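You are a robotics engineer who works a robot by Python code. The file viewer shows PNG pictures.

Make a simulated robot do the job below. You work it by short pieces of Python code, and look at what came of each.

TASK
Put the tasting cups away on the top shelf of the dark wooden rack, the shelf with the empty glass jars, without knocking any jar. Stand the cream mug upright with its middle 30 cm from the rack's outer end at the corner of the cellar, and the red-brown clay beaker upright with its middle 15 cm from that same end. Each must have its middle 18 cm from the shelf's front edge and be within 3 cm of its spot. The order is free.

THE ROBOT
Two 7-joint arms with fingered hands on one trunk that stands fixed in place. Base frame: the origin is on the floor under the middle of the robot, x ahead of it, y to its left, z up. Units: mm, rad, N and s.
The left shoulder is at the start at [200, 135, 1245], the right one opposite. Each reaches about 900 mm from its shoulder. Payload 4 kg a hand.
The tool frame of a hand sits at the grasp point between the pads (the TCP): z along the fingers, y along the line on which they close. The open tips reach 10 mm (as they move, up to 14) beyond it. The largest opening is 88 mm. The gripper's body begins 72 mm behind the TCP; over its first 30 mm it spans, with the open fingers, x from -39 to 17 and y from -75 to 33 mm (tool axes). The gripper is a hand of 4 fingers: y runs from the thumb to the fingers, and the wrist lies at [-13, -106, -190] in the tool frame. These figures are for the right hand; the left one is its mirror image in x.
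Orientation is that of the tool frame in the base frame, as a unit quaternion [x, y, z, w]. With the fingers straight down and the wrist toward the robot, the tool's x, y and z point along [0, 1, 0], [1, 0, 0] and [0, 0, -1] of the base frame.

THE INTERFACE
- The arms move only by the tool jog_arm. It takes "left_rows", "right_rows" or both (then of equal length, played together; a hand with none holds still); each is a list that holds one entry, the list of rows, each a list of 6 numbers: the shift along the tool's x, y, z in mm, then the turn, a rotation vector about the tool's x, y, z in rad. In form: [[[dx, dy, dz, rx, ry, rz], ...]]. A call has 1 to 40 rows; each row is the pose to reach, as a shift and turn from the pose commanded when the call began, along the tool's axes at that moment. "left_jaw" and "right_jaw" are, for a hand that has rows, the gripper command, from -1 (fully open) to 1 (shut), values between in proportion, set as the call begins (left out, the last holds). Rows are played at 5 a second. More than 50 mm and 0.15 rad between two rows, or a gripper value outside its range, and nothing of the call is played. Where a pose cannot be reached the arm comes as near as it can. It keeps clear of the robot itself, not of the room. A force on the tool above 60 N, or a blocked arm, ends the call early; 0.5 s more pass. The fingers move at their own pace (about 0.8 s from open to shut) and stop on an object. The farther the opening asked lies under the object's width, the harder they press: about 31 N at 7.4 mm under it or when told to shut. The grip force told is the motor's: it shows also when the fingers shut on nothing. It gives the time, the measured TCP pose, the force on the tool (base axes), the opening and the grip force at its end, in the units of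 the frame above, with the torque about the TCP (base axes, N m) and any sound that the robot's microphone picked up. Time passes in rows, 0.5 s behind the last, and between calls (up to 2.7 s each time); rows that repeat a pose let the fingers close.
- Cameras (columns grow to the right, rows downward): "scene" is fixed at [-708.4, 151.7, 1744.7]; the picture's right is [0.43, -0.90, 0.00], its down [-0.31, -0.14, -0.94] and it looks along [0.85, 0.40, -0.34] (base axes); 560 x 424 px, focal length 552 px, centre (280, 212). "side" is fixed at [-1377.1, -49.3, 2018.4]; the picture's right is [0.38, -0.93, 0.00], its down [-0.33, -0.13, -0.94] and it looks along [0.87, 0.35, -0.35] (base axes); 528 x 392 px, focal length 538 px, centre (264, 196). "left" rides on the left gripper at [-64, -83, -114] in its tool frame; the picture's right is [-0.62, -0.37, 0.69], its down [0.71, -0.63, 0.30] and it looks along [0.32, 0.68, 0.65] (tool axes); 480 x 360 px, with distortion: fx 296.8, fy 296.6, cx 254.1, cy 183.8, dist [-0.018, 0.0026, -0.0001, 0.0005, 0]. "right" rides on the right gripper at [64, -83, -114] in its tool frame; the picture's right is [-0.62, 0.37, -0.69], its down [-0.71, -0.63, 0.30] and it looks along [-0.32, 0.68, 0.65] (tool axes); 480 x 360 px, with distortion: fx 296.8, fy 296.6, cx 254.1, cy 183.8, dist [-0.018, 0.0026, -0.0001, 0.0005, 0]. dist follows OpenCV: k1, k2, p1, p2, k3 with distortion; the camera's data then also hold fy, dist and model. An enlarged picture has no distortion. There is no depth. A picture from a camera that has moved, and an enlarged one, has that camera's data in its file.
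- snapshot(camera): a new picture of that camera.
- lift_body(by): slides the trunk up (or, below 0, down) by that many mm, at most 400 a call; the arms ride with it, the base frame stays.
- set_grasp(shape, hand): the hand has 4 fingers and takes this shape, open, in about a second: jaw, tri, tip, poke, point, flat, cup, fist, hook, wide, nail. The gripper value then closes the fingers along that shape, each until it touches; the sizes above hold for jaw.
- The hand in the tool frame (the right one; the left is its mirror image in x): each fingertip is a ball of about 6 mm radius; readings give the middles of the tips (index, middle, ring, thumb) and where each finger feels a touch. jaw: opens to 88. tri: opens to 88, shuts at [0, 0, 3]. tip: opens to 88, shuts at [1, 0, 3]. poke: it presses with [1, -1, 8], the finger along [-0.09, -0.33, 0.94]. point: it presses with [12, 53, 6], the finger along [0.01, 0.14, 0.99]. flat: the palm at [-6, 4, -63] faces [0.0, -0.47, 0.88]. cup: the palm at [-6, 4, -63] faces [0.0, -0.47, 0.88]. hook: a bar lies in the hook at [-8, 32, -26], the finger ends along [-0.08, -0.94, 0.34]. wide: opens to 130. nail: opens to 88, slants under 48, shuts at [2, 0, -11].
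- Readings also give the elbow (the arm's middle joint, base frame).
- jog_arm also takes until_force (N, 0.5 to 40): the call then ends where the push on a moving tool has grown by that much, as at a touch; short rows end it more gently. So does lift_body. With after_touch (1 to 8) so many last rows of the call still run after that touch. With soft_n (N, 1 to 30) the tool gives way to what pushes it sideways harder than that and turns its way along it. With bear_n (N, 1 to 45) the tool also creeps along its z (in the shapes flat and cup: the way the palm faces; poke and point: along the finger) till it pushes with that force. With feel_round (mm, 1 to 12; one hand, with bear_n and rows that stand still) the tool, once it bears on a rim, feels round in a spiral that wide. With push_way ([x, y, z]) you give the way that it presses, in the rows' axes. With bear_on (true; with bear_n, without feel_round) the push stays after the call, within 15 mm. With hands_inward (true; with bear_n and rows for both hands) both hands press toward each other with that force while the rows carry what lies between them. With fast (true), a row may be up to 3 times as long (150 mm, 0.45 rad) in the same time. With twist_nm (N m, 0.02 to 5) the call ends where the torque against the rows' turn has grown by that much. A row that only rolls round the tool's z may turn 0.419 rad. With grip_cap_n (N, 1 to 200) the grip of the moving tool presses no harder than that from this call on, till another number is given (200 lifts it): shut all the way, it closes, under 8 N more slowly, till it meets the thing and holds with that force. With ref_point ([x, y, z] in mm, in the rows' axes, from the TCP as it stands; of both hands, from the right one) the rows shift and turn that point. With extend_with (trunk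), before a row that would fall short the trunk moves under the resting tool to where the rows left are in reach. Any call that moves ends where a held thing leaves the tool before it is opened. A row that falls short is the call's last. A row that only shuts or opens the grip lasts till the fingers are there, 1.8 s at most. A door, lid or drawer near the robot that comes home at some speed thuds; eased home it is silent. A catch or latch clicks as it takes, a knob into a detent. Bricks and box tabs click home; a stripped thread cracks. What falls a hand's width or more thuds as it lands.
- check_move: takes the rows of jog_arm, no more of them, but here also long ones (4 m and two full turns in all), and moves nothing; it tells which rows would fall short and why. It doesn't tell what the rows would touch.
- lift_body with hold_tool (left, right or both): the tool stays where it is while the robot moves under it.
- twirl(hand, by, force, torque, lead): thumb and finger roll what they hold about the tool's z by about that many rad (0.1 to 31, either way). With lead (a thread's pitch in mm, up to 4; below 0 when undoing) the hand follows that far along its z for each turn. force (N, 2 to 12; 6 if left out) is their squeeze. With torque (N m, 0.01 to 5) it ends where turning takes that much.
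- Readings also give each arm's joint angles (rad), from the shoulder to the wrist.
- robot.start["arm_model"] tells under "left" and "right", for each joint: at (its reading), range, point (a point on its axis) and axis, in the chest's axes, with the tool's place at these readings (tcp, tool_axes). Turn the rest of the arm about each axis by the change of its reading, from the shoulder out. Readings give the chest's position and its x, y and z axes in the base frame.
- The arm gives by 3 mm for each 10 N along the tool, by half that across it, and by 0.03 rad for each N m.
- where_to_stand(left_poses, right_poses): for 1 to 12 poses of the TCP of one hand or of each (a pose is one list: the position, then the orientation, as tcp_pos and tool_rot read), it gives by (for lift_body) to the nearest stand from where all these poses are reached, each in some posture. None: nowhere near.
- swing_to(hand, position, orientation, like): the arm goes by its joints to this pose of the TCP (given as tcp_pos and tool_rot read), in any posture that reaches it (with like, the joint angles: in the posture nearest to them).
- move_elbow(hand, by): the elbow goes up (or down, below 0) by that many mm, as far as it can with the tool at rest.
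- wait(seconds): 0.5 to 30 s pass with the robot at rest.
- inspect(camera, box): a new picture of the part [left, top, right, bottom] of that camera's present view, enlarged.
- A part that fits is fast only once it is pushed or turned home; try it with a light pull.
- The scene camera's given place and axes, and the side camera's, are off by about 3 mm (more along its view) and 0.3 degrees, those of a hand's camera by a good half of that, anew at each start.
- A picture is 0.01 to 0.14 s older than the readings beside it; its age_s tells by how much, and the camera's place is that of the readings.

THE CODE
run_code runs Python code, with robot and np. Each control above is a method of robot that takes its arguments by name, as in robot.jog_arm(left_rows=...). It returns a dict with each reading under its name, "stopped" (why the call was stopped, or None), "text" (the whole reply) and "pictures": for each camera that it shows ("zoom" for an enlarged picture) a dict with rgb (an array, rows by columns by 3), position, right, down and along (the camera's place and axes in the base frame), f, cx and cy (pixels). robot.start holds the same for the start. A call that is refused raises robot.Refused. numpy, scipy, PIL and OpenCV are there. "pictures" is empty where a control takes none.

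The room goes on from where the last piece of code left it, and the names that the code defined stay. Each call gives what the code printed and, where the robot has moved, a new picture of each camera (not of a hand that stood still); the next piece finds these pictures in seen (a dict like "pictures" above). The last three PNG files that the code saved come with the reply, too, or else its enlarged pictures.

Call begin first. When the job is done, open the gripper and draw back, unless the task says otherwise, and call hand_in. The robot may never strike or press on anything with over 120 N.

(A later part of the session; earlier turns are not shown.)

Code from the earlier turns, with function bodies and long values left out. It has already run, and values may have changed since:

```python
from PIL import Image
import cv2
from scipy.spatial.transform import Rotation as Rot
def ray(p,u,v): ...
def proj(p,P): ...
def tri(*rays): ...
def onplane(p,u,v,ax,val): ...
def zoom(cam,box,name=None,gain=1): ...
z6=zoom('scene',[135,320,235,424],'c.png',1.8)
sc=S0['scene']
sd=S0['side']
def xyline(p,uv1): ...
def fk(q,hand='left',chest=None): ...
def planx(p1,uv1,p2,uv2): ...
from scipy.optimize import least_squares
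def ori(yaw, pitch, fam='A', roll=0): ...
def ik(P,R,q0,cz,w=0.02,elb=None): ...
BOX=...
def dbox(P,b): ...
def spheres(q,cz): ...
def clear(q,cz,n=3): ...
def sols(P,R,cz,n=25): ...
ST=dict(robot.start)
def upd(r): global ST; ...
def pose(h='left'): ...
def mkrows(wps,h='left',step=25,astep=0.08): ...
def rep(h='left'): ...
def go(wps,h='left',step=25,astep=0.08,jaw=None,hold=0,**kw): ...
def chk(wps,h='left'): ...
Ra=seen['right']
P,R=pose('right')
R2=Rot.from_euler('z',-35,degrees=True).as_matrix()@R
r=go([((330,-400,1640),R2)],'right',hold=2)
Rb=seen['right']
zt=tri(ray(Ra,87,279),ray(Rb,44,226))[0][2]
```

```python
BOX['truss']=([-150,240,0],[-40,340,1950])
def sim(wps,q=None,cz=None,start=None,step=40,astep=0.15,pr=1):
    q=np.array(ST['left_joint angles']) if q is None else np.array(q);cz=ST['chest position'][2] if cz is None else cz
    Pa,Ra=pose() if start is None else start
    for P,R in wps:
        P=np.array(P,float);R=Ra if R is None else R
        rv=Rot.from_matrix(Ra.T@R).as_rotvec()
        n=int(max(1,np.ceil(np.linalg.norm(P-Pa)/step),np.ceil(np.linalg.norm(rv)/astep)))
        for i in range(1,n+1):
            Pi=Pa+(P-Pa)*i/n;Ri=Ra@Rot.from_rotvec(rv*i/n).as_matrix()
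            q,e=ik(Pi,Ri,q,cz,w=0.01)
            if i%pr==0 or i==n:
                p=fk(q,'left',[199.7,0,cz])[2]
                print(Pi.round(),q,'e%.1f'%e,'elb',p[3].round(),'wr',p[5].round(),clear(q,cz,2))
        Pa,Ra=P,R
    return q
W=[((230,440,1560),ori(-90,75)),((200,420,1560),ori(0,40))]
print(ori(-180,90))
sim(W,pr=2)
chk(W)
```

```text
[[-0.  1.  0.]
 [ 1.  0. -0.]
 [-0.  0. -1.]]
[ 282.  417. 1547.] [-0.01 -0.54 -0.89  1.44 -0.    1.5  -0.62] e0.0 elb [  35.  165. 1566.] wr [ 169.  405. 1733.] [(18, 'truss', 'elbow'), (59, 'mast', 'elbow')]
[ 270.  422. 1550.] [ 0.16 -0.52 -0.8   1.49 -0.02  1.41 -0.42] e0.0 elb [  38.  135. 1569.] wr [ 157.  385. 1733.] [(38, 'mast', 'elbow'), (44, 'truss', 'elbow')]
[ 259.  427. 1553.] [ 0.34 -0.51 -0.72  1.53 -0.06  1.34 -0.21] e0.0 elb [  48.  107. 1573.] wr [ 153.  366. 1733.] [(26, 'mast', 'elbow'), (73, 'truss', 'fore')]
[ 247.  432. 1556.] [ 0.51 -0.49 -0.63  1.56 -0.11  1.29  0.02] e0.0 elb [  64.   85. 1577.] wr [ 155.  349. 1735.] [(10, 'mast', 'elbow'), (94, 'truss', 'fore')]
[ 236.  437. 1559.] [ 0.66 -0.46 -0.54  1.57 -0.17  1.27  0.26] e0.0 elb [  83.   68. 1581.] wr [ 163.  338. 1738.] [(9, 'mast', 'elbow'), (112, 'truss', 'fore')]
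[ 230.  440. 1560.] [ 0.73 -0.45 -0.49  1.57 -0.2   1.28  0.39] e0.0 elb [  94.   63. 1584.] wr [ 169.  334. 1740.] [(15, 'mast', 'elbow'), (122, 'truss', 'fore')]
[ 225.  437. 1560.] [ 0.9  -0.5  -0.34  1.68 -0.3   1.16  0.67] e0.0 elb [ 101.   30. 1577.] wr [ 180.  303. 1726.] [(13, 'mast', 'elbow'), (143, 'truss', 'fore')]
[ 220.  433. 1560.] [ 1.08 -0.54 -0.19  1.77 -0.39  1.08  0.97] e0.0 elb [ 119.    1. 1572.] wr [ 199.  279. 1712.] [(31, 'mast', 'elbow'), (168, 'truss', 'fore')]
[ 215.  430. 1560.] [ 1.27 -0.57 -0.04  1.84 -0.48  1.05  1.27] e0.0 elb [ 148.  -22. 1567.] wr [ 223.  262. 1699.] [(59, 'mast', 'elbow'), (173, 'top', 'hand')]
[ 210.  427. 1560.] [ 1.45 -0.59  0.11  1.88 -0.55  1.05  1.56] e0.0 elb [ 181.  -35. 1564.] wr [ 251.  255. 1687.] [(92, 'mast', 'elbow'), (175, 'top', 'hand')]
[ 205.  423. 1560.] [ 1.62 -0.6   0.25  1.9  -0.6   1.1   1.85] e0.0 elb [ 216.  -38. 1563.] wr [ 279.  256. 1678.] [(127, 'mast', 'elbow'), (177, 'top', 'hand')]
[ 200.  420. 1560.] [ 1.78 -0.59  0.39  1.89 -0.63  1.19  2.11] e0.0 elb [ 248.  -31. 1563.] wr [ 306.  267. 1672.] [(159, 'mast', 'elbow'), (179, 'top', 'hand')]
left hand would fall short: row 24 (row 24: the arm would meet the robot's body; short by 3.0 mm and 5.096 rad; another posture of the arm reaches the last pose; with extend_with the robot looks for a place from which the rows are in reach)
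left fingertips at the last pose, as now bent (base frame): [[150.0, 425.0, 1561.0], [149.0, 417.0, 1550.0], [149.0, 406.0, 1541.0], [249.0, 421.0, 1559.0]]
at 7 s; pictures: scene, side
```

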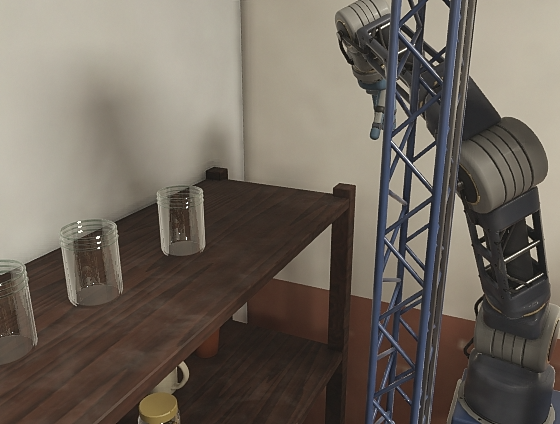

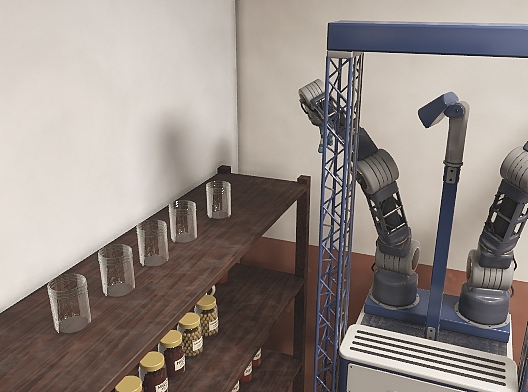

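```python
W=[((260,500,1590),ori(-135,82)),((240,540,1620),ori(-90,72)),((200,540,1660),ori(0,40)),((200,430,1680),ori(0,40))]
sim(W,pr=3)
chk(W)
```

```text
[ 277.  456. 1567.] [-0.16 -0.44 -1.11  1.25  0.02  1.57 -0.6 ] e0.0 elb [  66.  189. 1577.] wr [ 167.  438. 1755.] [(31, 'truss', 'elbow'), (99, 'mast', 'elbow')]
[ 260.  500. 1590.] [-0.27 -0.34 -1.37  1.08  0.02  1.56 -0.36] e0.0 elb [ 100.  199. 1587.] wr [ 158.  453. 1776.] [(58, 'truss', 'elbow'), (127, 'mast', 'elbow')]
[ 250.  520. 1605.] [-0.14 -0.24 -1.42  1.07  0.05  1.47 -0.09] e0.0 elb [ 126.  182. 1596.] wr [ 157.  440. 1785.] [(86, 'truss', 'elbow'), (119, 'mast', 'elbow')]
[ 240.  540. 1620.] [-0.15 -0.13 -1.57  1.03  0.05  1.43  0.22] e0.0 elb [ 157.  179. 1602.] wr [ 169.  434. 1797.] [(117, 'truss', 'elbow'), (131, 'mast', 'elbow')]
[ 229.  540. 1631.] [ 0.37 -0.25 -0.84  1.23 -0.39  1.24  0.82] e0.0 elb [ 127.  137. 1600.] wr [ 192.  391. 1786.] [(87, 'mast', 'elbow'), (108, 'truss', 'elbow')]
[ 218.  540. 1642.] [ 0.58 -0.26 -0.55  1.33 -0.7   1.23  1.39] e0.0 elb [ 135.  116. 1601.] wr [ 232.  369. 1776.] [(81, 'mast', 'elbow'), (125, 'truss', 'elbow')]
[ 207.  540. 1653.] [ 0.69 -0.2  -0.4   1.32 -0.92  1.38  1.88] e0.0 elb [ 160.  122. 1604.] wr [ 277.  371. 1771.] [(105, 'mast', 'elbow'), (143, 'truss', 'elbow')]
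[ 200.  540. 1660.] [ 0.72 -0.12 -0.37  1.25 -1.    1.53  2.14] e0.0 elb [ 184.  139. 1606.] wr [ 306.  387. 1772.] [(134, 'mast', 'elbow'), (156, 'truss', 'elbow')]
[ 200.  430. 1680.] [ 0.69 -0.32 -0.12  1.36 -1.12  1.8   2.18] e0.0 elb [ 134.   87. 1598.] wr [ 306.  277. 1792.] [(71, 'mast', 'elbow'), (142, 'truss', 'elbow')]
left hand would fall short: row 24 (row 24: joint 6 at its end (1 is at the shoulder); short by 4.0 mm and 3.752 rad; another posture of the arm reaches the last pose; with extend_with the robot looks for a place from which the rows are in reach)
left fingertips at the last pose, as now bent (base frame): [[150.0, 435.0, 1681.0], [149.0, 427.0, 1670.0], [149.0, 416.0, 1661.0], [249.0, 431.0, 1679.0]]
at 7 s; pictures: scene, side
```

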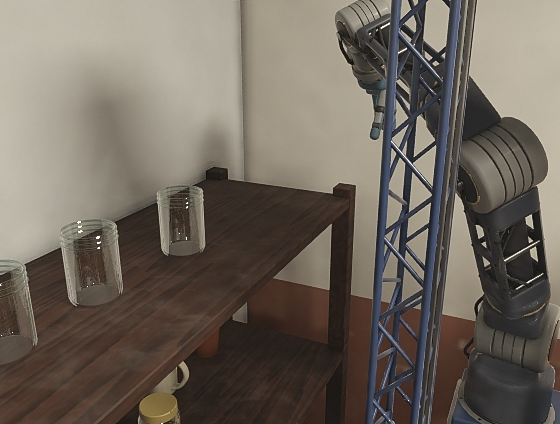

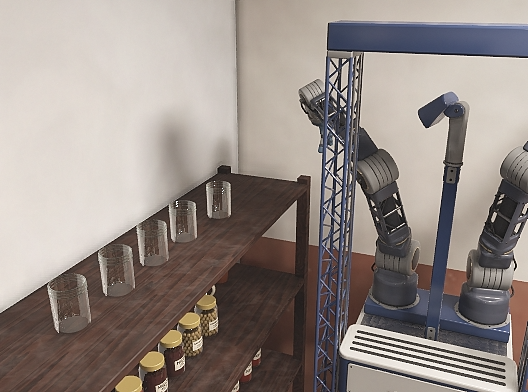

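```python
r=go([((260,500,1590),ori(-135,82)),((240,540,1620),ori(-90,72))],astep=0.1)
r=go([((200,540,1650),ori(0,40))],astep=0.1,hold=2)
```

```text
stopped None t 11.0 left P [ 237.3  540.7 1619.1] z [ 0.31  0.   -0.95] y [0. 1. 0.] F [-0.2, -0.7, 0.0] T [-0.03, -0.01, 0.0] w 87.5 g 0.1
  q [-0.136, -0.133, -1.573, 1.033, 0.065, 1.428, 0.208] elbow [156.4, 178.0, 1600.9] chest [199.6, -0.3, 1244.0]
  clear [(117, 'truss', 'elbow'), (130, 'mast', 'elbow'), (207, 'jarT', 'hand'), (224, 'top', 'hand')]
stopped None t 15.0 left P [ 201.6  538.9 1650.2] z [-0.    0.76 -0.65] y [-1. -0.  0.] F [0.3, -0.1, 0.0] T [0.01, 0.0, 0.0] w 87.5 g 0.2
  q [0.883, -0.127, -0.232, 1.3, -0.974, 1.501, 2.155] elbow [189.2, 133.1, 1605.1] chest [201.3, 0.6, 1244.0]
  clear [(131, 'mast', 'elbow'), (160, 'truss', 'elbow'), (183, 'wallx', 'wrist'), (189, 'jarT', 'hand')]
at 15 s; pictures: scene, left, side
```

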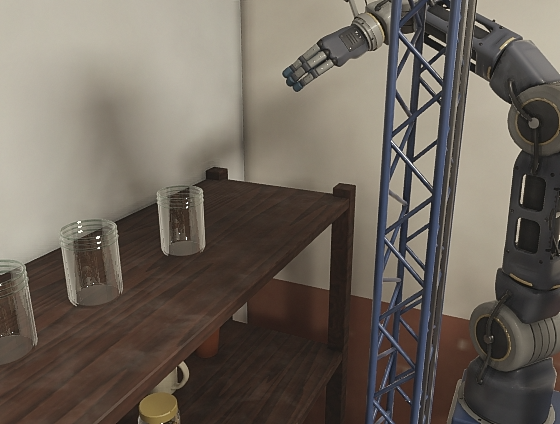

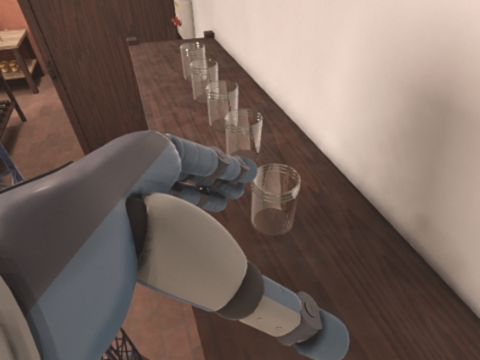

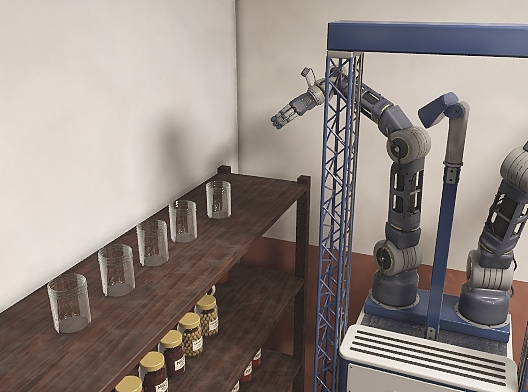

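```python
L1=seen['left']
zj=zoom('left',[220,140,340,250],'a.png',1.3)
W=[((260,520,1650),ori(-50,35))]
chk(W)
r=go(W,astep=0.1,hold=2)
```

```text
every row is in reach
left fingertips at the last pose, as now bent (base frame): [[232.0, 561.0, 1653.0], [226.0, 557.0, 1641.0], [218.0, 551.0, 1631.0], [292.0, 483.0, 1649.0]]
stopped None t 17.4 left P [ 260.6  521.7 1650.8] z [ 0.63  0.53 -0.57] y [-0.64  0.77  0.  ] F [0.4, 0.0, -0.3] T [-0.02, 0.0, -0.02] w 87.5 g 0.0
  q [0.56, -0.44, -0.494, 1.532, -0.586, 0.946, 1.548] elbow [85.3, 83.4, 1585.0] chest [201.2, 0.5, 1244.1]
  clear [(24, 'mast', 'elbow'), (112, 'truss', 'elbow'), (228, 'jarT', 'hand'), (249, 'wallx', 'hand')]
at 17 s; pictures: scene, left, side, a.png
```

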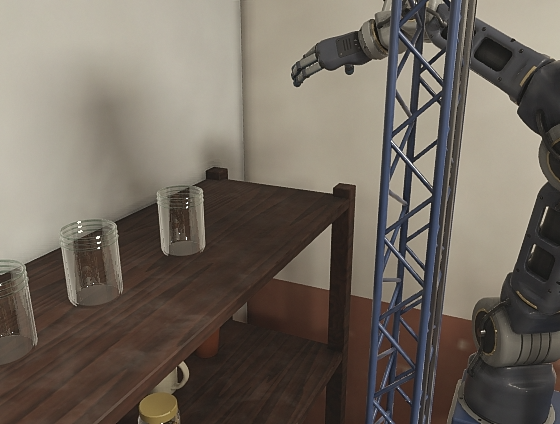

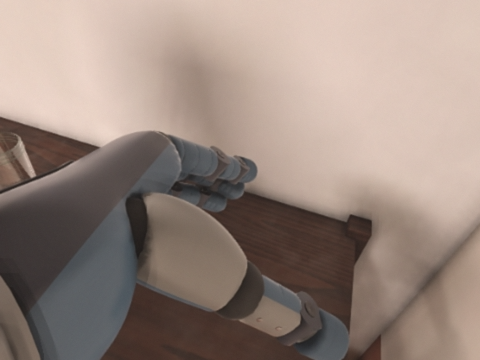

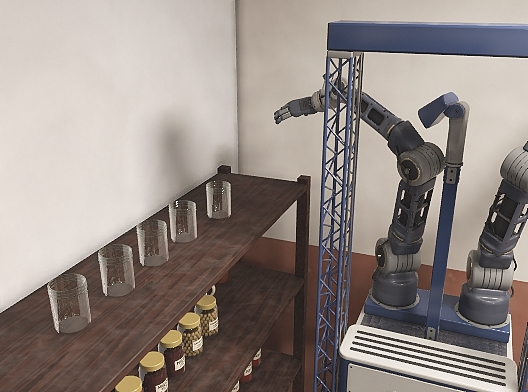

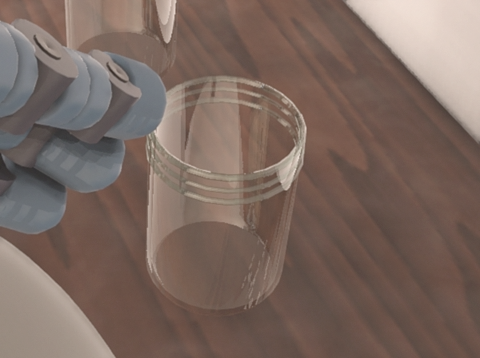

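```python
L2=seen['left']
zb=zoom('left',[300,190,420,330],'a.png',1.6)
zs1=zoom('scene',[145,175,225,265],'b.png',1.2)
print(onplane(L2,354,262,2,1372),onplane(L2,349,330,2,1372),onplane(L2,250,193,2,1372),onplane(L2,345,221,2,1372))
print('front',onplane(L1,193,310,2,1372),onplane(L1,147,120,2,1372))
print(tri(ray(zj,226,126),ray(sc,180,190),ray(sd,218,185)))
```

```text
[ 383.78  767.64 1372.  ] [ 383.52  647.5  1372.  ] [ 169.02  856.78 1372.  ] [ 361.52  859.35 1372.  ]
front [  85.57  493.16 1372.  ] [-458.62  494.13 1372.  ]
(array([ -16.77,  655.62, 1478.35]), [0.7, 1.6, 2.1])
at 17 s; pictures: a.png, b.png
```

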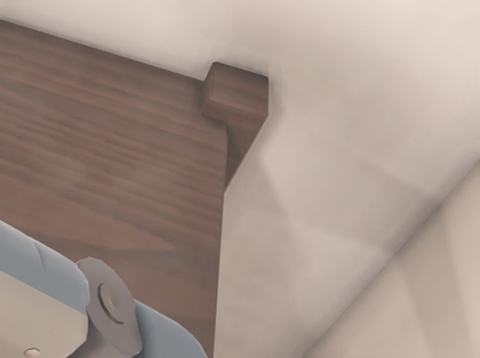

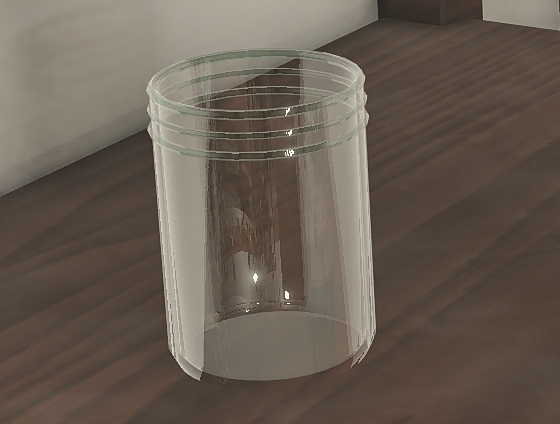

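```python
print(tri(ray(zj,226,126),ray(zs1,256,80)),onplane(zs1,270,345,2,1374),onplane(zj,214,268,2,1374))
BOX['jarT']=([-55,618,1372],[30,702,1480])
BOX['top']=([-1000,495,1350],[384,858,1372]);BOX['wally']=([-2000,860,0],[900,1000,3000])
W=[((240,480,1690),ori(-25,25)),((240,400,1690),ori(-25,20))]
sim(W)
chk(W)
```

```text
(array([ -17.58,  656.2 , 1477.34]), [0.7, 0.7]) [  -7.96  663.89 1374.  ] [ -19.48  658.63 1374.  ]
[ 255.  511. 1661.] [ 0.67 -0.44 -0.38  1.55 -0.68  0.96  1.7 ] e0.0 elb [  93.   70. 1585.] wr [ 216.  317. 1750.] [(22, 'mast', 'elbow'), (129, 'truss', 'elbow')]
[ 250.  501. 1670.] [ 0.76 -0.44 -0.28  1.56 -0.76  1.    1.85] e0.0 elb [ 102.   58. 1585.] wr [ 231.  300. 1753.] [(24, 'mast', 'elbow'), (144, 'truss', 'elbow')]
[ 245.  490. 1680.] [ 0.84 -0.45 -0.19  1.57 -0.84  1.05  1.98] e0.0 elb [ 111.   48. 1585.] wr [ 246.  286. 1756.] [(29, 'mast', 'elbow'), (156, 'truss', 'elbow')]
[ 240.  480. 1690.] [ 0.91 -0.44 -0.1   1.56 -0.91  1.12  2.1 ] e0.0 elb [ 121.   42. 1586.] wr [ 261.  275. 1759.] [(38, 'mast', 'elbow'), (167, 'truss', 'elbow')]
[ 240.  440. 1690.] [ 0.93 -0.54 -0.02  1.64 -0.93  1.14  2.16] e0.0 elb [ 106.   12. 1573.] wr [ 260.  232. 1751.] [(22, 'mast', 'elbow'), (183, 'truss', 'elbow')]
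[ 240.  400. 1690.] [ 0.95 -0.63  0.05  1.7  -0.94  1.17  2.21] e0.0 elb [  94.  -15. 1557.] wr [ 259.  190. 1743.] [(10, 'mast', 'elbow'), (201, 'truss', 'elbow')]
every row is in reach
left fingertips at the last pose, as now bent (base frame): [[196.0, 423.0, 1693.0], [194.0, 420.0, 1680.0], [191.0, 413.0, 1668.0], [285.0, 379.0, 1689.0]]
at 17 s; pictures: scene, side
```

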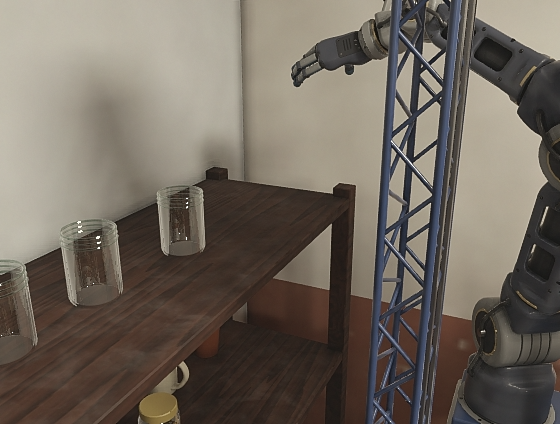

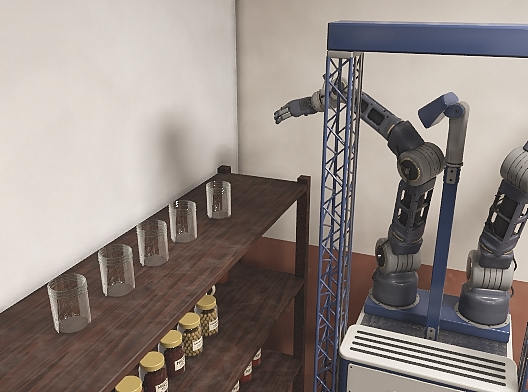

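```python
W=[((270,510,1680),ori(-15,22)),((270,425,1680),ori(-15,20))]
sim(W,pr=3)
chk(W)
r=go(W,astep=0.08,hold=2)
```

```text
[ 266.  515. 1668.] [ 0.84 -0.38 -0.17  1.58 -0.91  1.03  2.1 ] e0.0 elb [ 128.   65. 1593.] wr [ 275.  310. 1742.] [(51, 'mast', 'elbow'), (153, 'truss', 'elbow')]
[ 270.  510. 1680.] [ 0.93 -0.31 -0.    1.54 -1.09  1.22  2.4 ] e0.0 elb [ 154.   75. 1599.] wr [ 326.  308. 1739.] [(80, 'mast', 'elbow'), (165, 'truss', 'elbow')]
[ 270.  425. 1680.] [ 0.93 -0.48  0.14  1.67 -1.1   1.35  2.45] e0.0 elb [ 122.   23. 1581.] wr [ 325.  221. 1733.] [(40, 'mast', 'elbow'), (167, 'wallx', 'wrist')]
every row is in reach
left fingertips at the last pose, as now bent (base frame): [[223.0, 440.0, 1683.0], [221.0, 437.0, 1670.0], [219.0, 429.0, 1658.0], [318.0, 412.0, 1679.0]]
stopped None t 20.9 left P [ 270.3  422.5 1677.1] z [ 0.24  0.91 -0.35] y [-0.97  0.26  0.  ] F [-0.1, -0.3, -1.2] T [0.0, 0.02, -0.04] w 87.5 g 0.0
  q [1.159, -0.513, 0.223, 1.681, -0.979, 1.241, 2.379] elbow [148.6, -1.3, 1578.0] chest [200.3, 0.0, 1244.9]
  clear [(63, 'mast', 'elbow'), (169, 'wallx', 'wrist'), (209, 'truss', 'upper'), (285, 'top', 'hand')]
at 21 s; pictures: scene, left, side
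```

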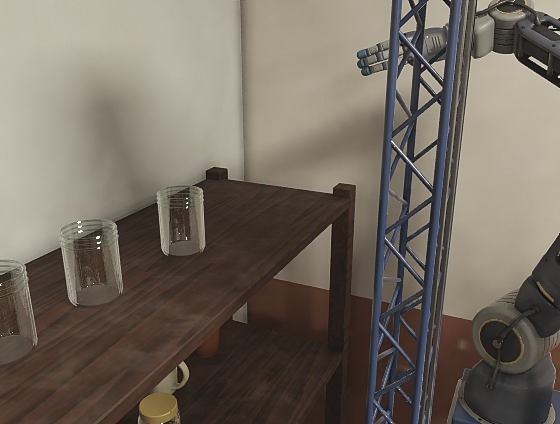

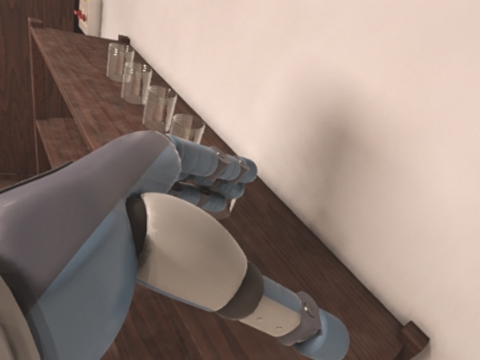

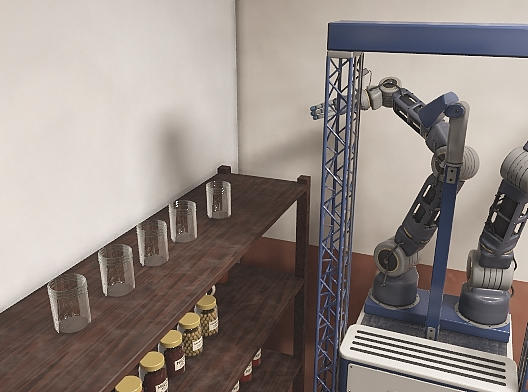

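```python
r=upd(robot.lift_body(by=-300));rep();rep('right')
```

```text
stopped None t 25.1 left P [ 269.9  422.4 1379.3] z [ 0.24  0.91 -0.35] y [-0.97  0.26  0.  ] F [-0.3, 1.6, -0.2] T [-0.01, -0.01, 0.02] w 87.5 g 0.1
  q [1.18, -0.517, 0.23, 1.689, -0.969, 1.229, 2.377] elbow [153.4, -0.8, 1277.4] chest [201.3, 0.3, 948.7]
  clear [(42, 'top', 'hand'), (66, 'mast', 'elbow'), (87, 'post', 'hand'), (169, 'wallx', 'wrist')]
stopped None t 25.1 right P [ 331.6 -404.2 1340.7] z [ 0.  0. -1.] y [ 0.82 -0.57  0.  ] F [-0.2, 0.0, 0.2] T [-0.01, 0.0, 0.02] w 87.6 g 0.0
  q [-0.171, -0.356, -0.831, 1.072, -0.197, 1.655, -0.187] elbow [103.4, -177.4, 1294.2] chest [201.3, 0.3, 948.7]
at 25 s; pictures: scene, right, left, side
```

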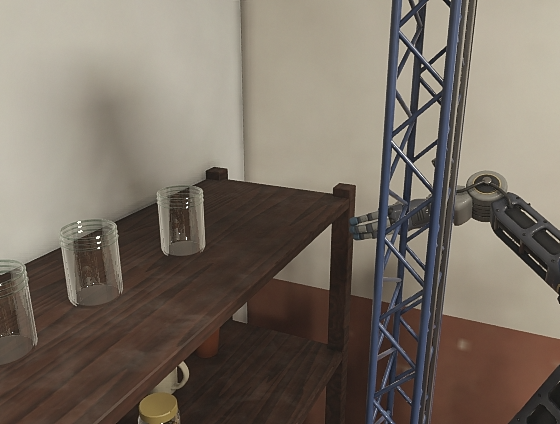

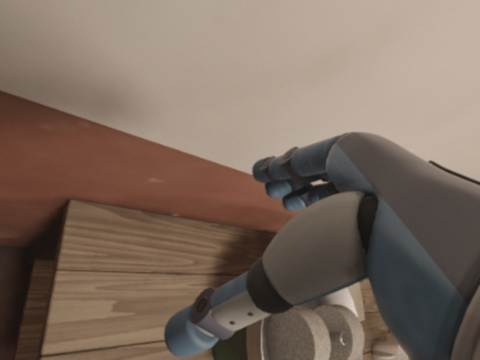

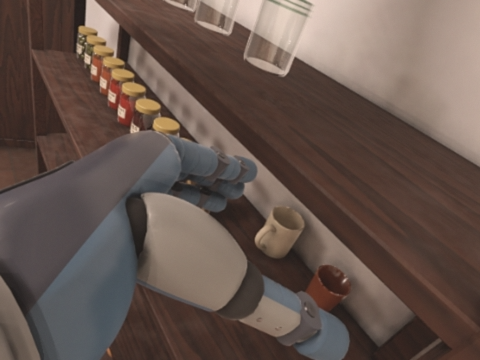

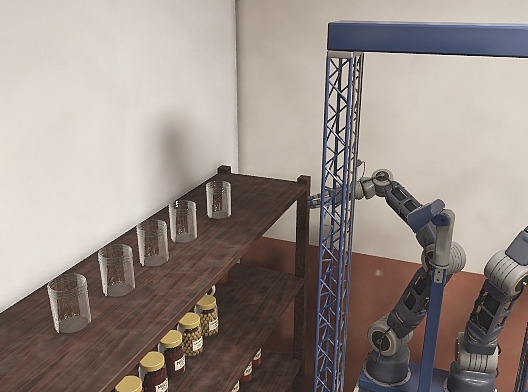

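```python
L3=seen['left']
print('table',tri(ray(Rb,44,226),ray(seen['right'],70,199)))
c1=zoom('left',[245,195,365,315],'a.png',1.3)
r=upd(robot.lift_body(by=-170));rep()
```

```text
table (array([ 549.66, -457.81,  690.63]), [3.1, 3.1])
stopped None t 27.7 left P [ 269.9  422.9 1209.4] z [ 0.24  0.91 -0.35] y [-0.97  0.26  0.  ] F [-0.1, 0.1, 1.0] T [-0.01, -0.01, 0.01] w 87.5 g 0.1
  q [1.18, -0.518, 0.232, 1.691, -0.969, 1.227, 2.379] elbow [155.3, -4.7, 1108.4] chest [200.8, -0.5, 777.0]
  clear [(66, 'mast', 'elbow'), (87, 'post', 'hand'), (142, 'top', 'hand'), (168, 'wallx', 'wrist')]
at 28 s; pictures: scene, right, left, side, a.png
```

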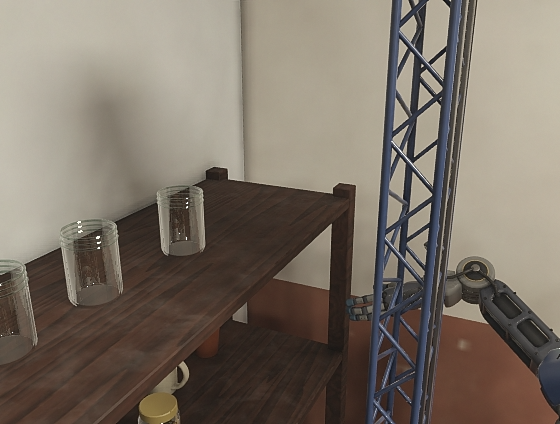

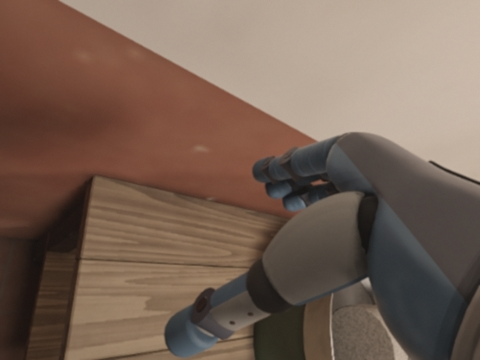

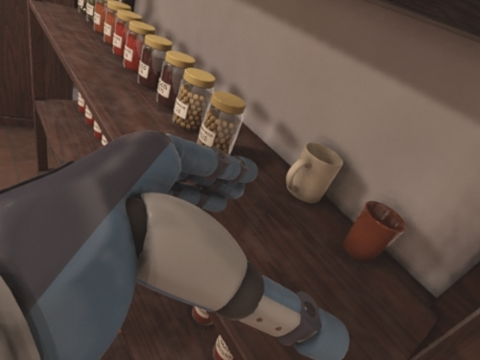

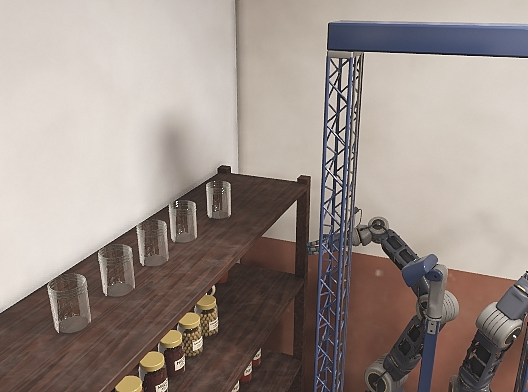

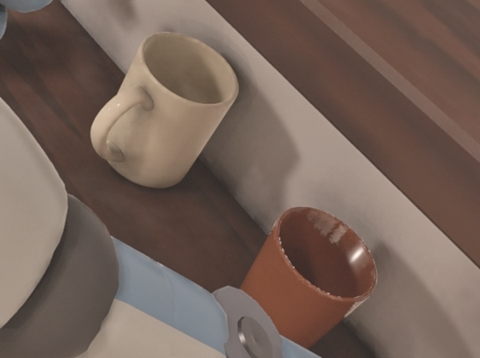

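```python
L4=seen['left']
c2=zoom('left',[270,133,360,213],'a.png',1.5)
c3=zoom('left',[330,190,420,270],'b.png',1.5)
```

```text
at 28 s; pictures: a.png, b.png
```

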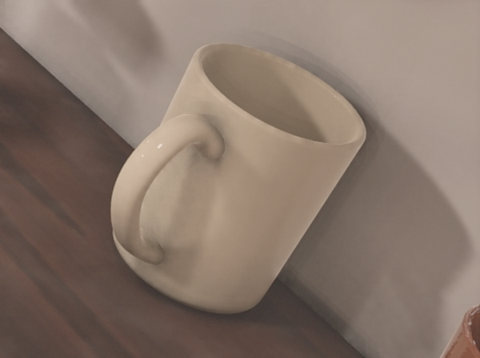

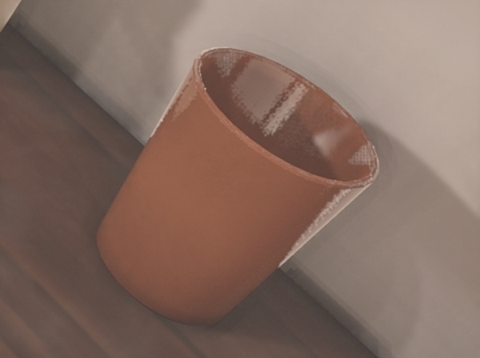

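```python
def circ(c,r,z,n=360):
    a=np.linspace(0,2*np.pi,n);return np.c_[c[0]+r*np.cos(a),c[1]+r*np.sin(a),np.full(n,z)]
def fitcup(rims,bases,x0):
    def f(x):
        e=[]
        for obs,r,z in ((rims,x[2],x[3]),(bases,x[4],x[5])):
            for p,pts in obs:
                for uv in pts:
                    Q=onplane(p,*uv,2,z);o,d=ray(p,*uv)
                    n=(Q[:2]-x[:2]);dist=np.linalg.norm(n);n=n/dist
                    tn=np.array([-n[1],n[0],0]);m=np.cross(tn,d);m/=np.linalg.norm(m)
                    e.append((dist-r)*abs(m[:2]@n))
        return e
    s=least_squares(f,x0);print(s.x,'rms',np.sqrt(np.mean(s.fun**2)));return s.x
def overlay(p,curves,name,gain=1.4,sc_=2):
    im=(255*(p['rgb']/255.)**(1/gain)).astype(np.uint8)
    im=cv2.resize(im,None,fx=sc_,fy=sc_,interpolation=cv2.INTER_CUBIC)
    for C in curves:
        uv=(proj(p,C)*sc_).astype(np.int32)
        cv2.polylines(im,[uv.reshape(-1,1,2)],False,(0,255,0),1)
    Image.fromarray(im).save(name)
mug=fitcup([(c2,[(197,52),(213,43),(250,47),(300,67),(345,100),(366,132),(355,146)]),(c1,[(140,50),(147,36),(168,31),(200,41),(228,63),(239,88),(231,104)])],
 [(c2,[(113,240),(135,275),(175,300),(215,313),(245,311),(258,302)]),(c1,[(108,163),(130,182),(160,187),(182,180)]),(z6,[(225,303),(240,290)])],[75,800,38,1080,35,990])
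bk=fitcup([(c3,[(194,65),(205,50),(225,47),(270,58),(320,87),(360,125),(379,165),(368,185),(340,188)]),(c1,[(275,225),(285,210),(302,206),(335,216),(363,241),(377,275),(370,295)])],
 [(c3,[(96,238),(105,267),(135,298),(175,320),(205,326),(222,318)]),(z6,[(320,137),(340,151),(367,155),(395,149),(413,135)])],[230,790,35,1075,28,990])
cur=lambda m:[circ(m[:2],m[2],m[3]),circ(m[:2],m[4],m[5])]
overlay(c1,cur(mug)+cur(bk),'a.png');overlay(z6,cur(mug)+cur(bk),'b.png')
print('handle',tri(ray(c2,212,147),ray(c1,145,100)),tri(ray(c2,152,253),ray(c1,115,153),ray(z6,228,278)),tri(ray(c2,125,195),ray(c1,99,130),ray(z6,288,215)))
print('lid',tri(ray(L4,229,100),ray(sc,158,404)))
```

```text
[  71.83  795.8    39.81 1100.33   37.73 1007.39] rms 1.3597988219891322
[ 228.27  789.1    36.01 1085.94   28.37  997.25] rms 2.1598101387785387
handle (array([  76.11,  757.39, 1080.84]), [1.9, 1.9]) (array([  66.59,  769.82, 1009.95]), [5.1, 1.5, 3.6]) (array([  69.18,  729.34, 1053.83]), [0.4, 1.0, 1.3])
lid (array([ -94.46,  674.19, 1118.13]), [1.8, 1.8])
at 28 s; pictures: a.png, b.png
```

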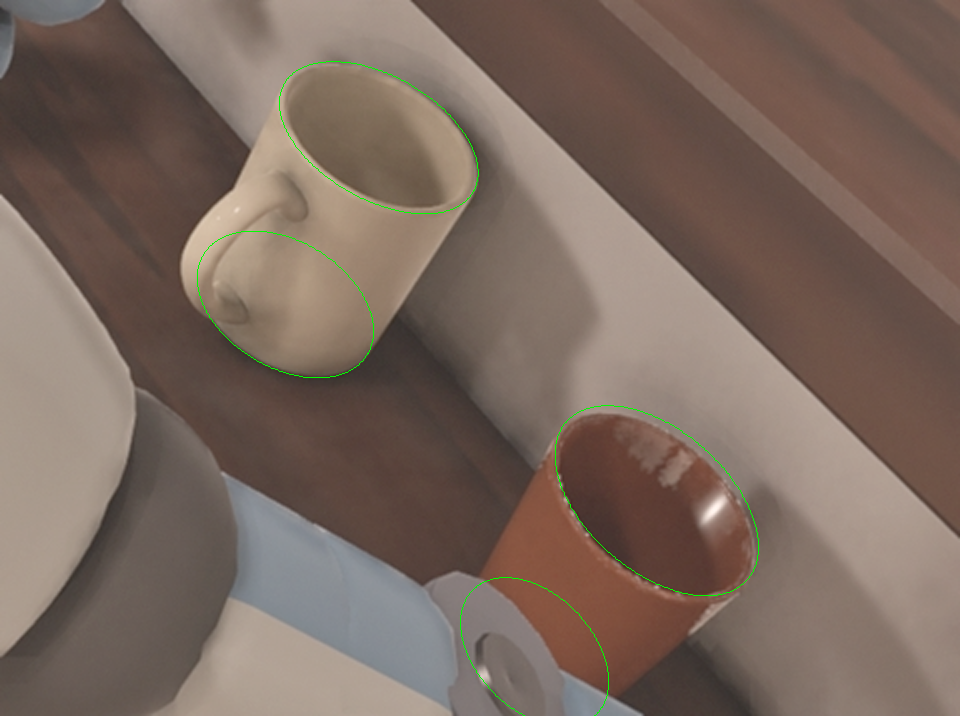

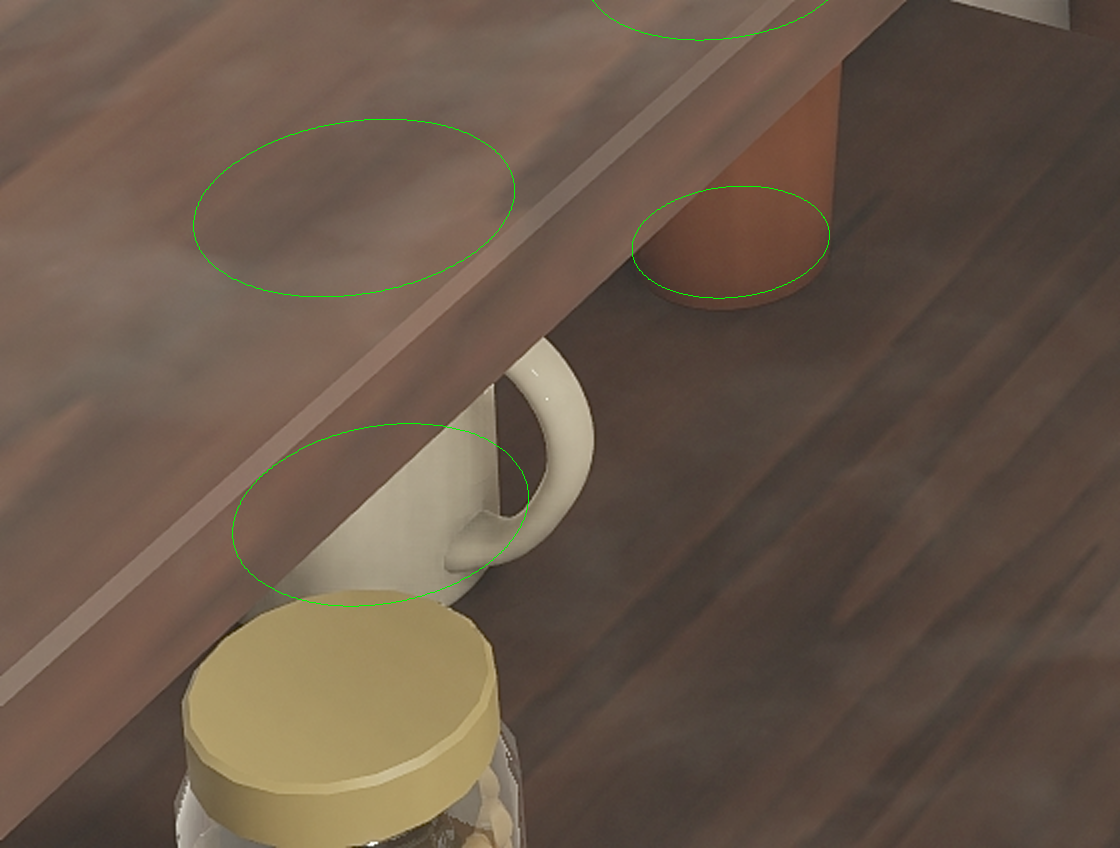

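```python
BOX['jar2']=([-900,625,990],[-52,718,1130]);BOX['beaker']=([190,752,990],[266,828,1088])
BOX['mast']=([-110,-40,0],[0,40,1280])
W=[((180,450,1170),ori(5,38)),((100,560,1110),ori(5,45)),((70,660,1100),ori(0,45))]
q=sim(W,pr=2)
chk(W)
print('trunk 860')
q=sim([((70,660,1100),ori(0,45)),((68,760,1090),None),((68,808,1065),None)],q=q,cz=860,start=(np.array([70,660,1100.]),ori(0,45)))
print('back')
q=sim([((80,600,1100),ori(0,45)),((130,425,1120),ori(30,45))],q=q,cz=860,start=(np.array([68,808,1090.]),ori(0,45)),pr=2)
print('up')
q=sim([((140,600,1500),ori(45,45)),((98,676,1447),ori(45,45))],q=q,cz=1240,start=(np.array([130,425,1500.]),ori(30,45)),pr=2)
```

```text
[ 225.  436. 1190.] [ 1.23 -0.45  0.19  1.62 -0.94  1.38  2.31] e0.0 elb [ 165.   16. 1118.] wr [ 315.  256. 1272.] [(79, 'mast', 'elbow'), (99, 'post', 'hand')]
[ 180.  450. 1170.] [ 1.29 -0.36  0.14  1.56 -0.94  1.52  2.24] e0.0 elb [ 178.   44. 1128.] wr [ 299.  303. 1277.] [(78, 'top', 'hand'), (92, 'mast', 'elbow')]
[ 140.  505. 1140.] [ 1.32 -0.27  0.    1.57 -0.9   1.36  2.18] e0.0 elb [ 183.   76. 1135.] wr [ 259.  364. 1256.] [(62, 'top', 'hand'), (100, 'mast', 'elbow')]
[ 100.  560. 1110.] [ 1.36 -0.14 -0.12  1.53 -0.84  1.23  2.09] e0.0 elb [ 191.  121. 1139.] wr [ 218.  427. 1235.] [(74, 'top', 'wrist'), (94, 's2', 'hand')]
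[  80.  627. 1103.] [ 1.42  0.02 -0.18  1.38 -0.74  1.09  1.97] e0.0 elb [ 199.  178. 1137.] wr [ 190.  487. 1229.] [(61, 'top', 'wrist'), (62, 'jar2', 'hand')]
[  70.  660. 1100.] [ 1.46  0.11 -0.19  1.29 -0.68  1.05  1.9 ] e0.0 elb [ 200.  210. 1132.] wr [ 176.  517. 1225.] [(52, 'jar2', 'hand'), (64, 'top', 'wrist')]
every row is in reach
left fingertips at the last pose, as now bent (base frame): [[21.0, 666.0, 1101.0], [20.0, 657.0, 1090.0], [20.0, 645.0, 1082.0], [120.0, 662.0, 1098.0]]
trunk 860
[  70.  660. 1100.] [ 1.44  0.07 -0.2   1.59 -0.82  0.86  2.13] e0.0 elb [ 199.  196. 1218.] wr [ 176.  517. 1225.] [(52, 'jar2', 'hand'), (62, 'top', 'wrist')]
[  69.  693. 1097.] [ 1.46  0.17 -0.2   1.49 -0.79  0.85  2.11] e0.0 elb [ 202.  230. 1210.] wr [ 175.  550. 1222.] [(51, 'jar2', 'hand'), (65, 'top', 'wrist')]
[  69.  727. 1093.] [ 1.48  0.26 -0.19  1.37 -0.75  0.86  2.08] e0.0 elb [ 203.  264. 1199.] wr [ 175.  584. 1219.] [(51, 'jar2', 'hand'), (66, 'beaker', 'hand')]
[  68.  760. 1090.] [ 1.5   0.37 -0.18  1.23 -0.71  0.89  2.04] e0.0 elb [ 203.  298. 1184.] wr [ 174.  617. 1215.] [(55, 'jar2', 'hand'), (62, 'beaker', 'hand')]
[  68.  784. 1078.] [ 1.51  0.44 -0.17  1.15 -0.7   0.89  2.04] e0.0 elb [ 203.  322. 1170.] wr [ 174.  641. 1203.] [(61, 's2', 'hand'), (62, 'beaker', 'hand')]
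[  68.  808. 1065.] [ 1.53  0.52 -0.16  1.06 -0.69  0.9   2.03] e0.0 elb [ 202.  346. 1154.] wr [ 174.  665. 1190.] [(38, 'wally', 'hand'), (49, 's2', 'hand')]
back
[  72.  739. 1093.] [ 1.49  0.3  -0.18  1.31 -0.74  0.88  2.07] e0.0 elb [ 204.  276. 1194.] wr [ 178.  596. 1219.] [(55, 'jar2', 'hand'), (59, 'beaker', 'hand')]
[  76.  669. 1097.] [ 1.45  0.09 -0.18  1.57 -0.83  0.86  2.15] e0.0 elb [ 200.  205. 1216.] wr [ 182.  526. 1222.] [(58, 'jar2', 'hand'), (65, 'top', 'wrist')]
[  80.  600. 1100.] [ 1.44 -0.1  -0.16  1.78 -0.89  0.88  2.2 ] e0.0 elb [ 193.  135. 1223.] wr [ 186.  457. 1225.] [(68, 'jar2', 'hand'), (68, 'top', 'wrist')]
[ 100.  530. 1108.] [ 1.42 -0.22 -0.02  1.86 -0.96  1.19  2.42] e0.0 elb [ 192.   93. 1220.] wr [ 233.  412. 1233.] [(81, 'top', 'wrist'), (92, 's2', 'hand')]
[ 120.  460. 1116.] [ 1.42 -0.3   0.12  1.91 -0.94  1.49  2.58] e0.0 elb [ 192.   63. 1215.] wr [ 275.  372. 1241.] [(85, 'top', 'hand'), (100, 'post', 'wrist')]
[ 130.  425. 1120.] [ 1.43 -0.34  0.18  1.92 -0.91  1.63  2.66] e0.0 elb [ 193.   50. 1213.] wr [ 293.  354. 1245.] [(92, 'top', 'hand'), (106, 'mast', 'elbow')]
up
[ 134.  495. 1500.] [ 1.45 -0.09  0.19  1.71 -0.94  1.7   2.74] e0.0 elb [ 206.  136. 1603.] wr [ 304.  442. 1625.] [(106, 'top', 'hand'), (152, 'jarT', 'hand')]
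[ 138.  565. 1500.] [ 1.44  0.15  0.18  1.43 -0.98  1.8   2.77] e0.0 elb [ 217.  224. 1591.] wr [ 313.  530. 1625.] [(99, 'jarT', 'hand'), (102, 'top', 'hand')]
[ 140.  600. 1500.] [ 1.43  0.29  0.17  1.25 -1.    1.87  2.76] e0.0 elb [ 224.  270. 1576.] wr [ 316.  574. 1625.] [(79, 'jarT', 'hand'), (102, 'top', 'hand')]
[ 112.  651. 1465.] [ 1.48  0.41  0.15  1.17 -1.01  1.78  2.75] e0.0 elb [ 220.  312. 1556.] wr [ 288.  624. 1590.] [(32, 'jarT', 'hand'), (66, 'top', 'hand')]
[  98.  676. 1447.] [ 1.51  0.49  0.14  1.11 -1.02  1.74  2.74] e0.0 elb [ 217.  335. 1542.] wr [ 274.  650. 1572.] [(17, 'jarT', 'hand'), (49, 'top', 'hand')]
at 28 s; pictures: scene, side
```

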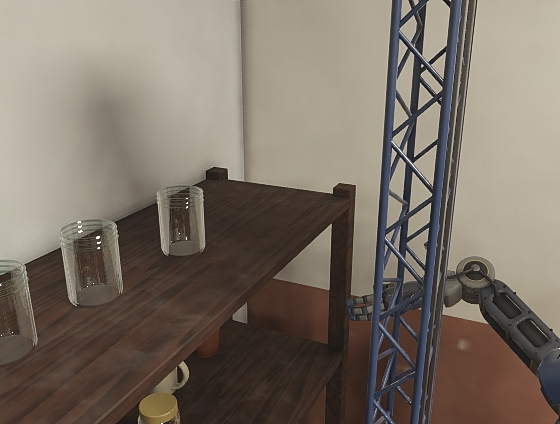

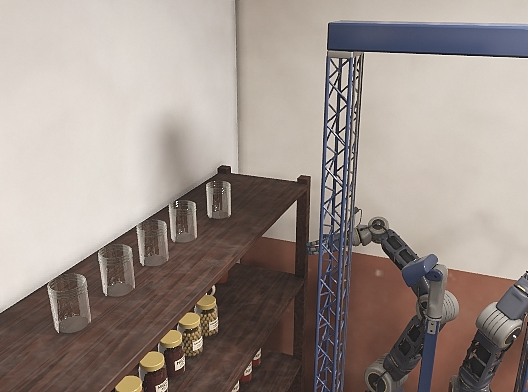

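```python
W=[((210,470,1160),ori(-10,30)),((170,580,1110),ori(-20,30))]
sim(W,pr=2);chk(W)
r=go(W,step=20,hold=2)
r=upd(robot.set_grasp(shape='wide',hand='left'));print(ST['left_gripper_width'],ST['left_fingertips'])
```

```text
[ 230.  454. 1176.] [ 1.19 -0.48  0.13  1.72 -0.95  1.21  2.31] e0.0 elb [ 153.    9. 1114.] wr [ 298.  261. 1251.] [(66, 'mast', 'elbow'), (89, 'post', 'hand')]
[ 210.  470. 1160.] [ 1.19 -0.45  0.07  1.74 -0.94  1.19  2.28] e0.0 elb [ 155.   18. 1118.] wr [ 285.  284. 1244.] [(68, 'mast', 'elbow'), (100, 'post', 'hand')]
[ 190.  525. 1135.] [ 1.17 -0.39 -0.09  1.78 -0.93  0.96  2.22] e0.0 elb [ 155.   40. 1124.] wr [ 248.  333. 1219.] [(67, 'mast', 'elbow'), (89, 'top', 'hand')]
[ 170.  580. 1110.] [ 1.15 -0.3  -0.26  1.79 -0.87  0.72  2.13] e0.0 elb [ 160.   72. 1132.] wr [ 211.  383. 1194.] [(76, 'mast', 'elbow'), (92, 's2', 'hand')]
every row is in reach
left fingertips at the last pose, as now bent (base frame): [[125.0, 602.0, 1112.0], [122.0, 596.0, 1099.0], [119.0, 587.0, 1089.0], [217.0, 565.0, 1108.0]]
stopped None t 30.7 left P [ 169.8  580.4 1108.2] z [ 0.3   0.82 -0.5 ] y [-0.94  0.34 -0.  ] F [-0.7, -0.4, -0.9] T [0.02, 0.0, 0.0] w 87.5 g 0.0
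  q [1.14, -0.305, -0.269, 1.792, -0.881, 0.712, 2.136] elbow [164.0, 73.9, 1132.2] chest [200.7, -0.3, 776.9]
  clear [(74, 'mast', 'elbow'), (91, 's2', 'hand'), (101, 'top', 'hand'), (114, 'post', 'hand')]
128.5 [[-5.2, 69.8, -12.4], [8.8, 69.7, -10.0], [22.3, 68.4, -10.8], [0.6, -69.7, -11.1]]
at 32 s; pictures: scene, left, side
```

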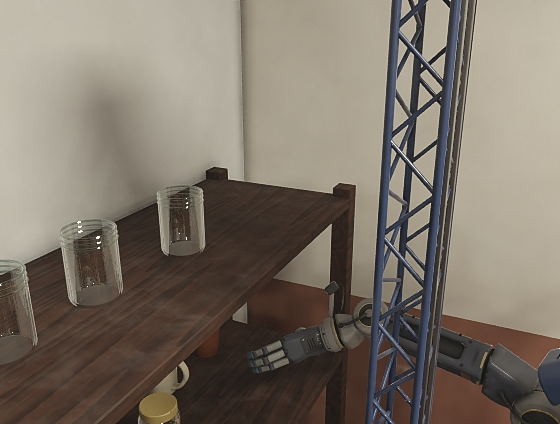

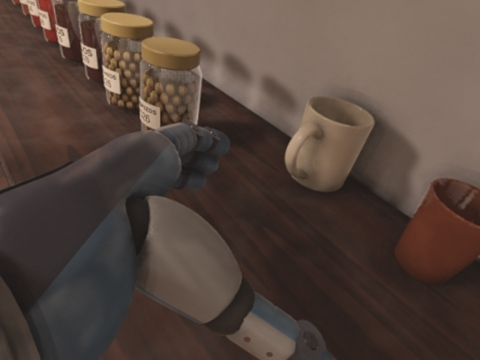

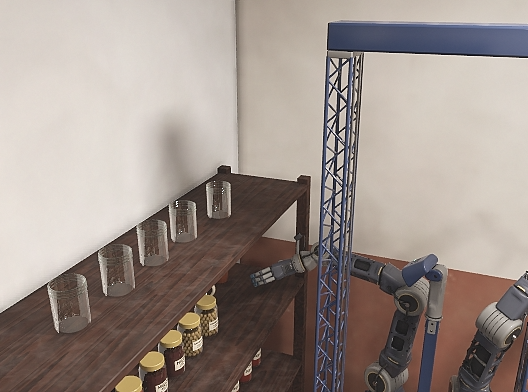

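```python
L5=seen['left']
c4=zoom('left',[265,85,400,200],'a.png',1.5)
c5=zoom('left',[350,170,480,290],'b.png',1.5)
for j in (-0.2,-0.45,-0.7):
    r=upd(robot.jog_arm(left_rows=[[[0]*6]*4],left_jaw=j));print(j,ST['left_gripper_width'],ST['left_fingertips'])
```

```text
-0.2 79.1 [[-5.2, 42.2, 5.4], [8.6, 44.7, 3.3], [23.4, 46.0, -0.4], [-0.9, -46.5, 1.8]]
-0.45 92.5 [[-6.0, 48.8, 1.6], [8.6, 53.6, 2.0], [23.3, 54.3, -2.2], [-0.3, -53.6, 0.4]]
-0.7 104.4 [[-5.8, 60.1, -2.3], [8.4, 60.9, -2.9], [23.2, 61.9, -7.1], [-1.6, -62.6, -5.2]]
at 41 s; pictures: scene, left, side, a.png, b.png
```

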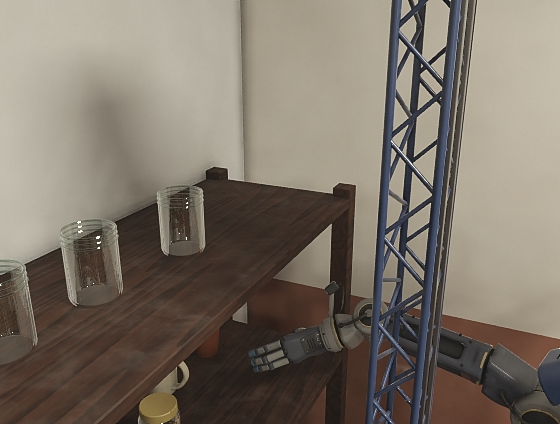

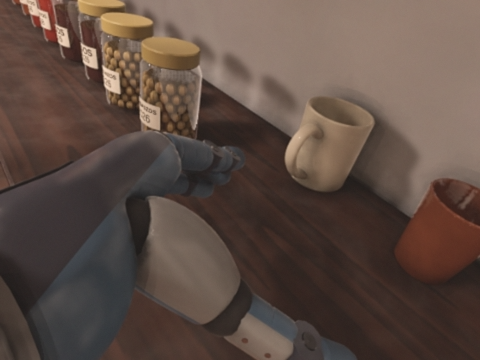

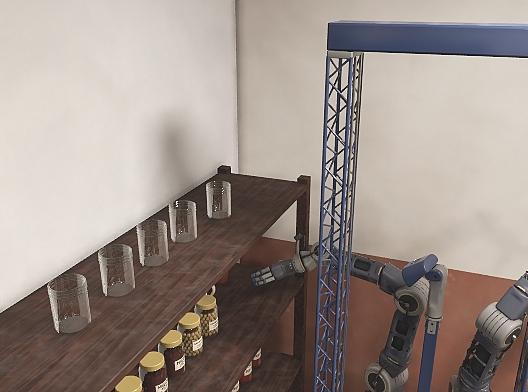

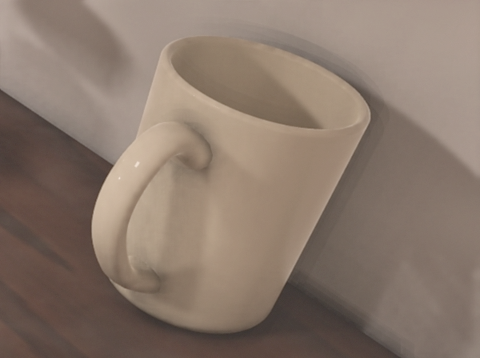

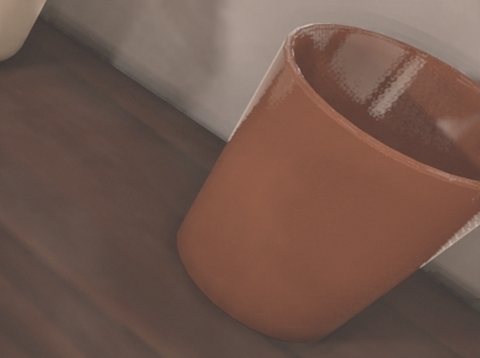

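```python
mr=[(c2,[(197,52),(213,43),(250,47),(300,67),(345,100),(366,132),(355,146)]),(c4,[(160,55),(168,42),(195,36),(250,40),(310,60),(355,88),(371,115),(362,128)])]
mb=[(c2,[(113,240),(135,275),(175,300),(215,313),(245,311),(258,302)]),(c4,[(112,283),(135,305),(175,325),(220,334),(250,329),(266,316)])]
mug=fitcup(mr,mb,[70,800,40,1090,35,990])
br=[(c3,[(194,65),(205,50),(225,47),(270,58),(320,87),(360,125),(379,165),(368,185),(340,188)]),(c5,[(285,45),(292,30),(315,23),(360,28),(420,50),(475,83)])]
bb=[(c3,[(96,238),(105,267),(135,298),(175,320),(205,326),(222,318)]),(c5,[(177,240),(187,272),(220,307),(265,335),(300,343),(323,337)])]
bk=fitcup(br,bb,[230,790,35,1075,28,990])
overlay(c4,cur(mug),'a.png');overlay(c5,cur(bk),'b.png');overlay(z6,cur(mug)+cur(bk),'c.png')
print('handle',tri(ray(c2,212,147),ray(c4,195,152)),tri(ray(c2,152,253),ray(c4,145,279)),tri(ray(c2,125,195),ray(c4,108,215)))
print('lid',tri(ray(L4,229,100),ray(L5,171,47)))
```

```text
[  73.98  793.53   39.47 1101.93   36.97 1010.35] rms 0.29735491981762685
[ 231.01  780.38   35.69 1091.16   27.76 1006.99] rms 0.3927058865575634
handle (array([  40.45,  823.17, 1046.81]), [0.2, 0.2]) (array([  75.56,  759.01, 1022.33]), [0.6, 0.6]) (array([  31.49,  787.12, 1017.28]), [0.9, 0.9])
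lid (array([ -85.01,  667.79, 1123.58]), [0.0, 0.0])
at 41 s; pictures: a.png, b.png, c.png
```

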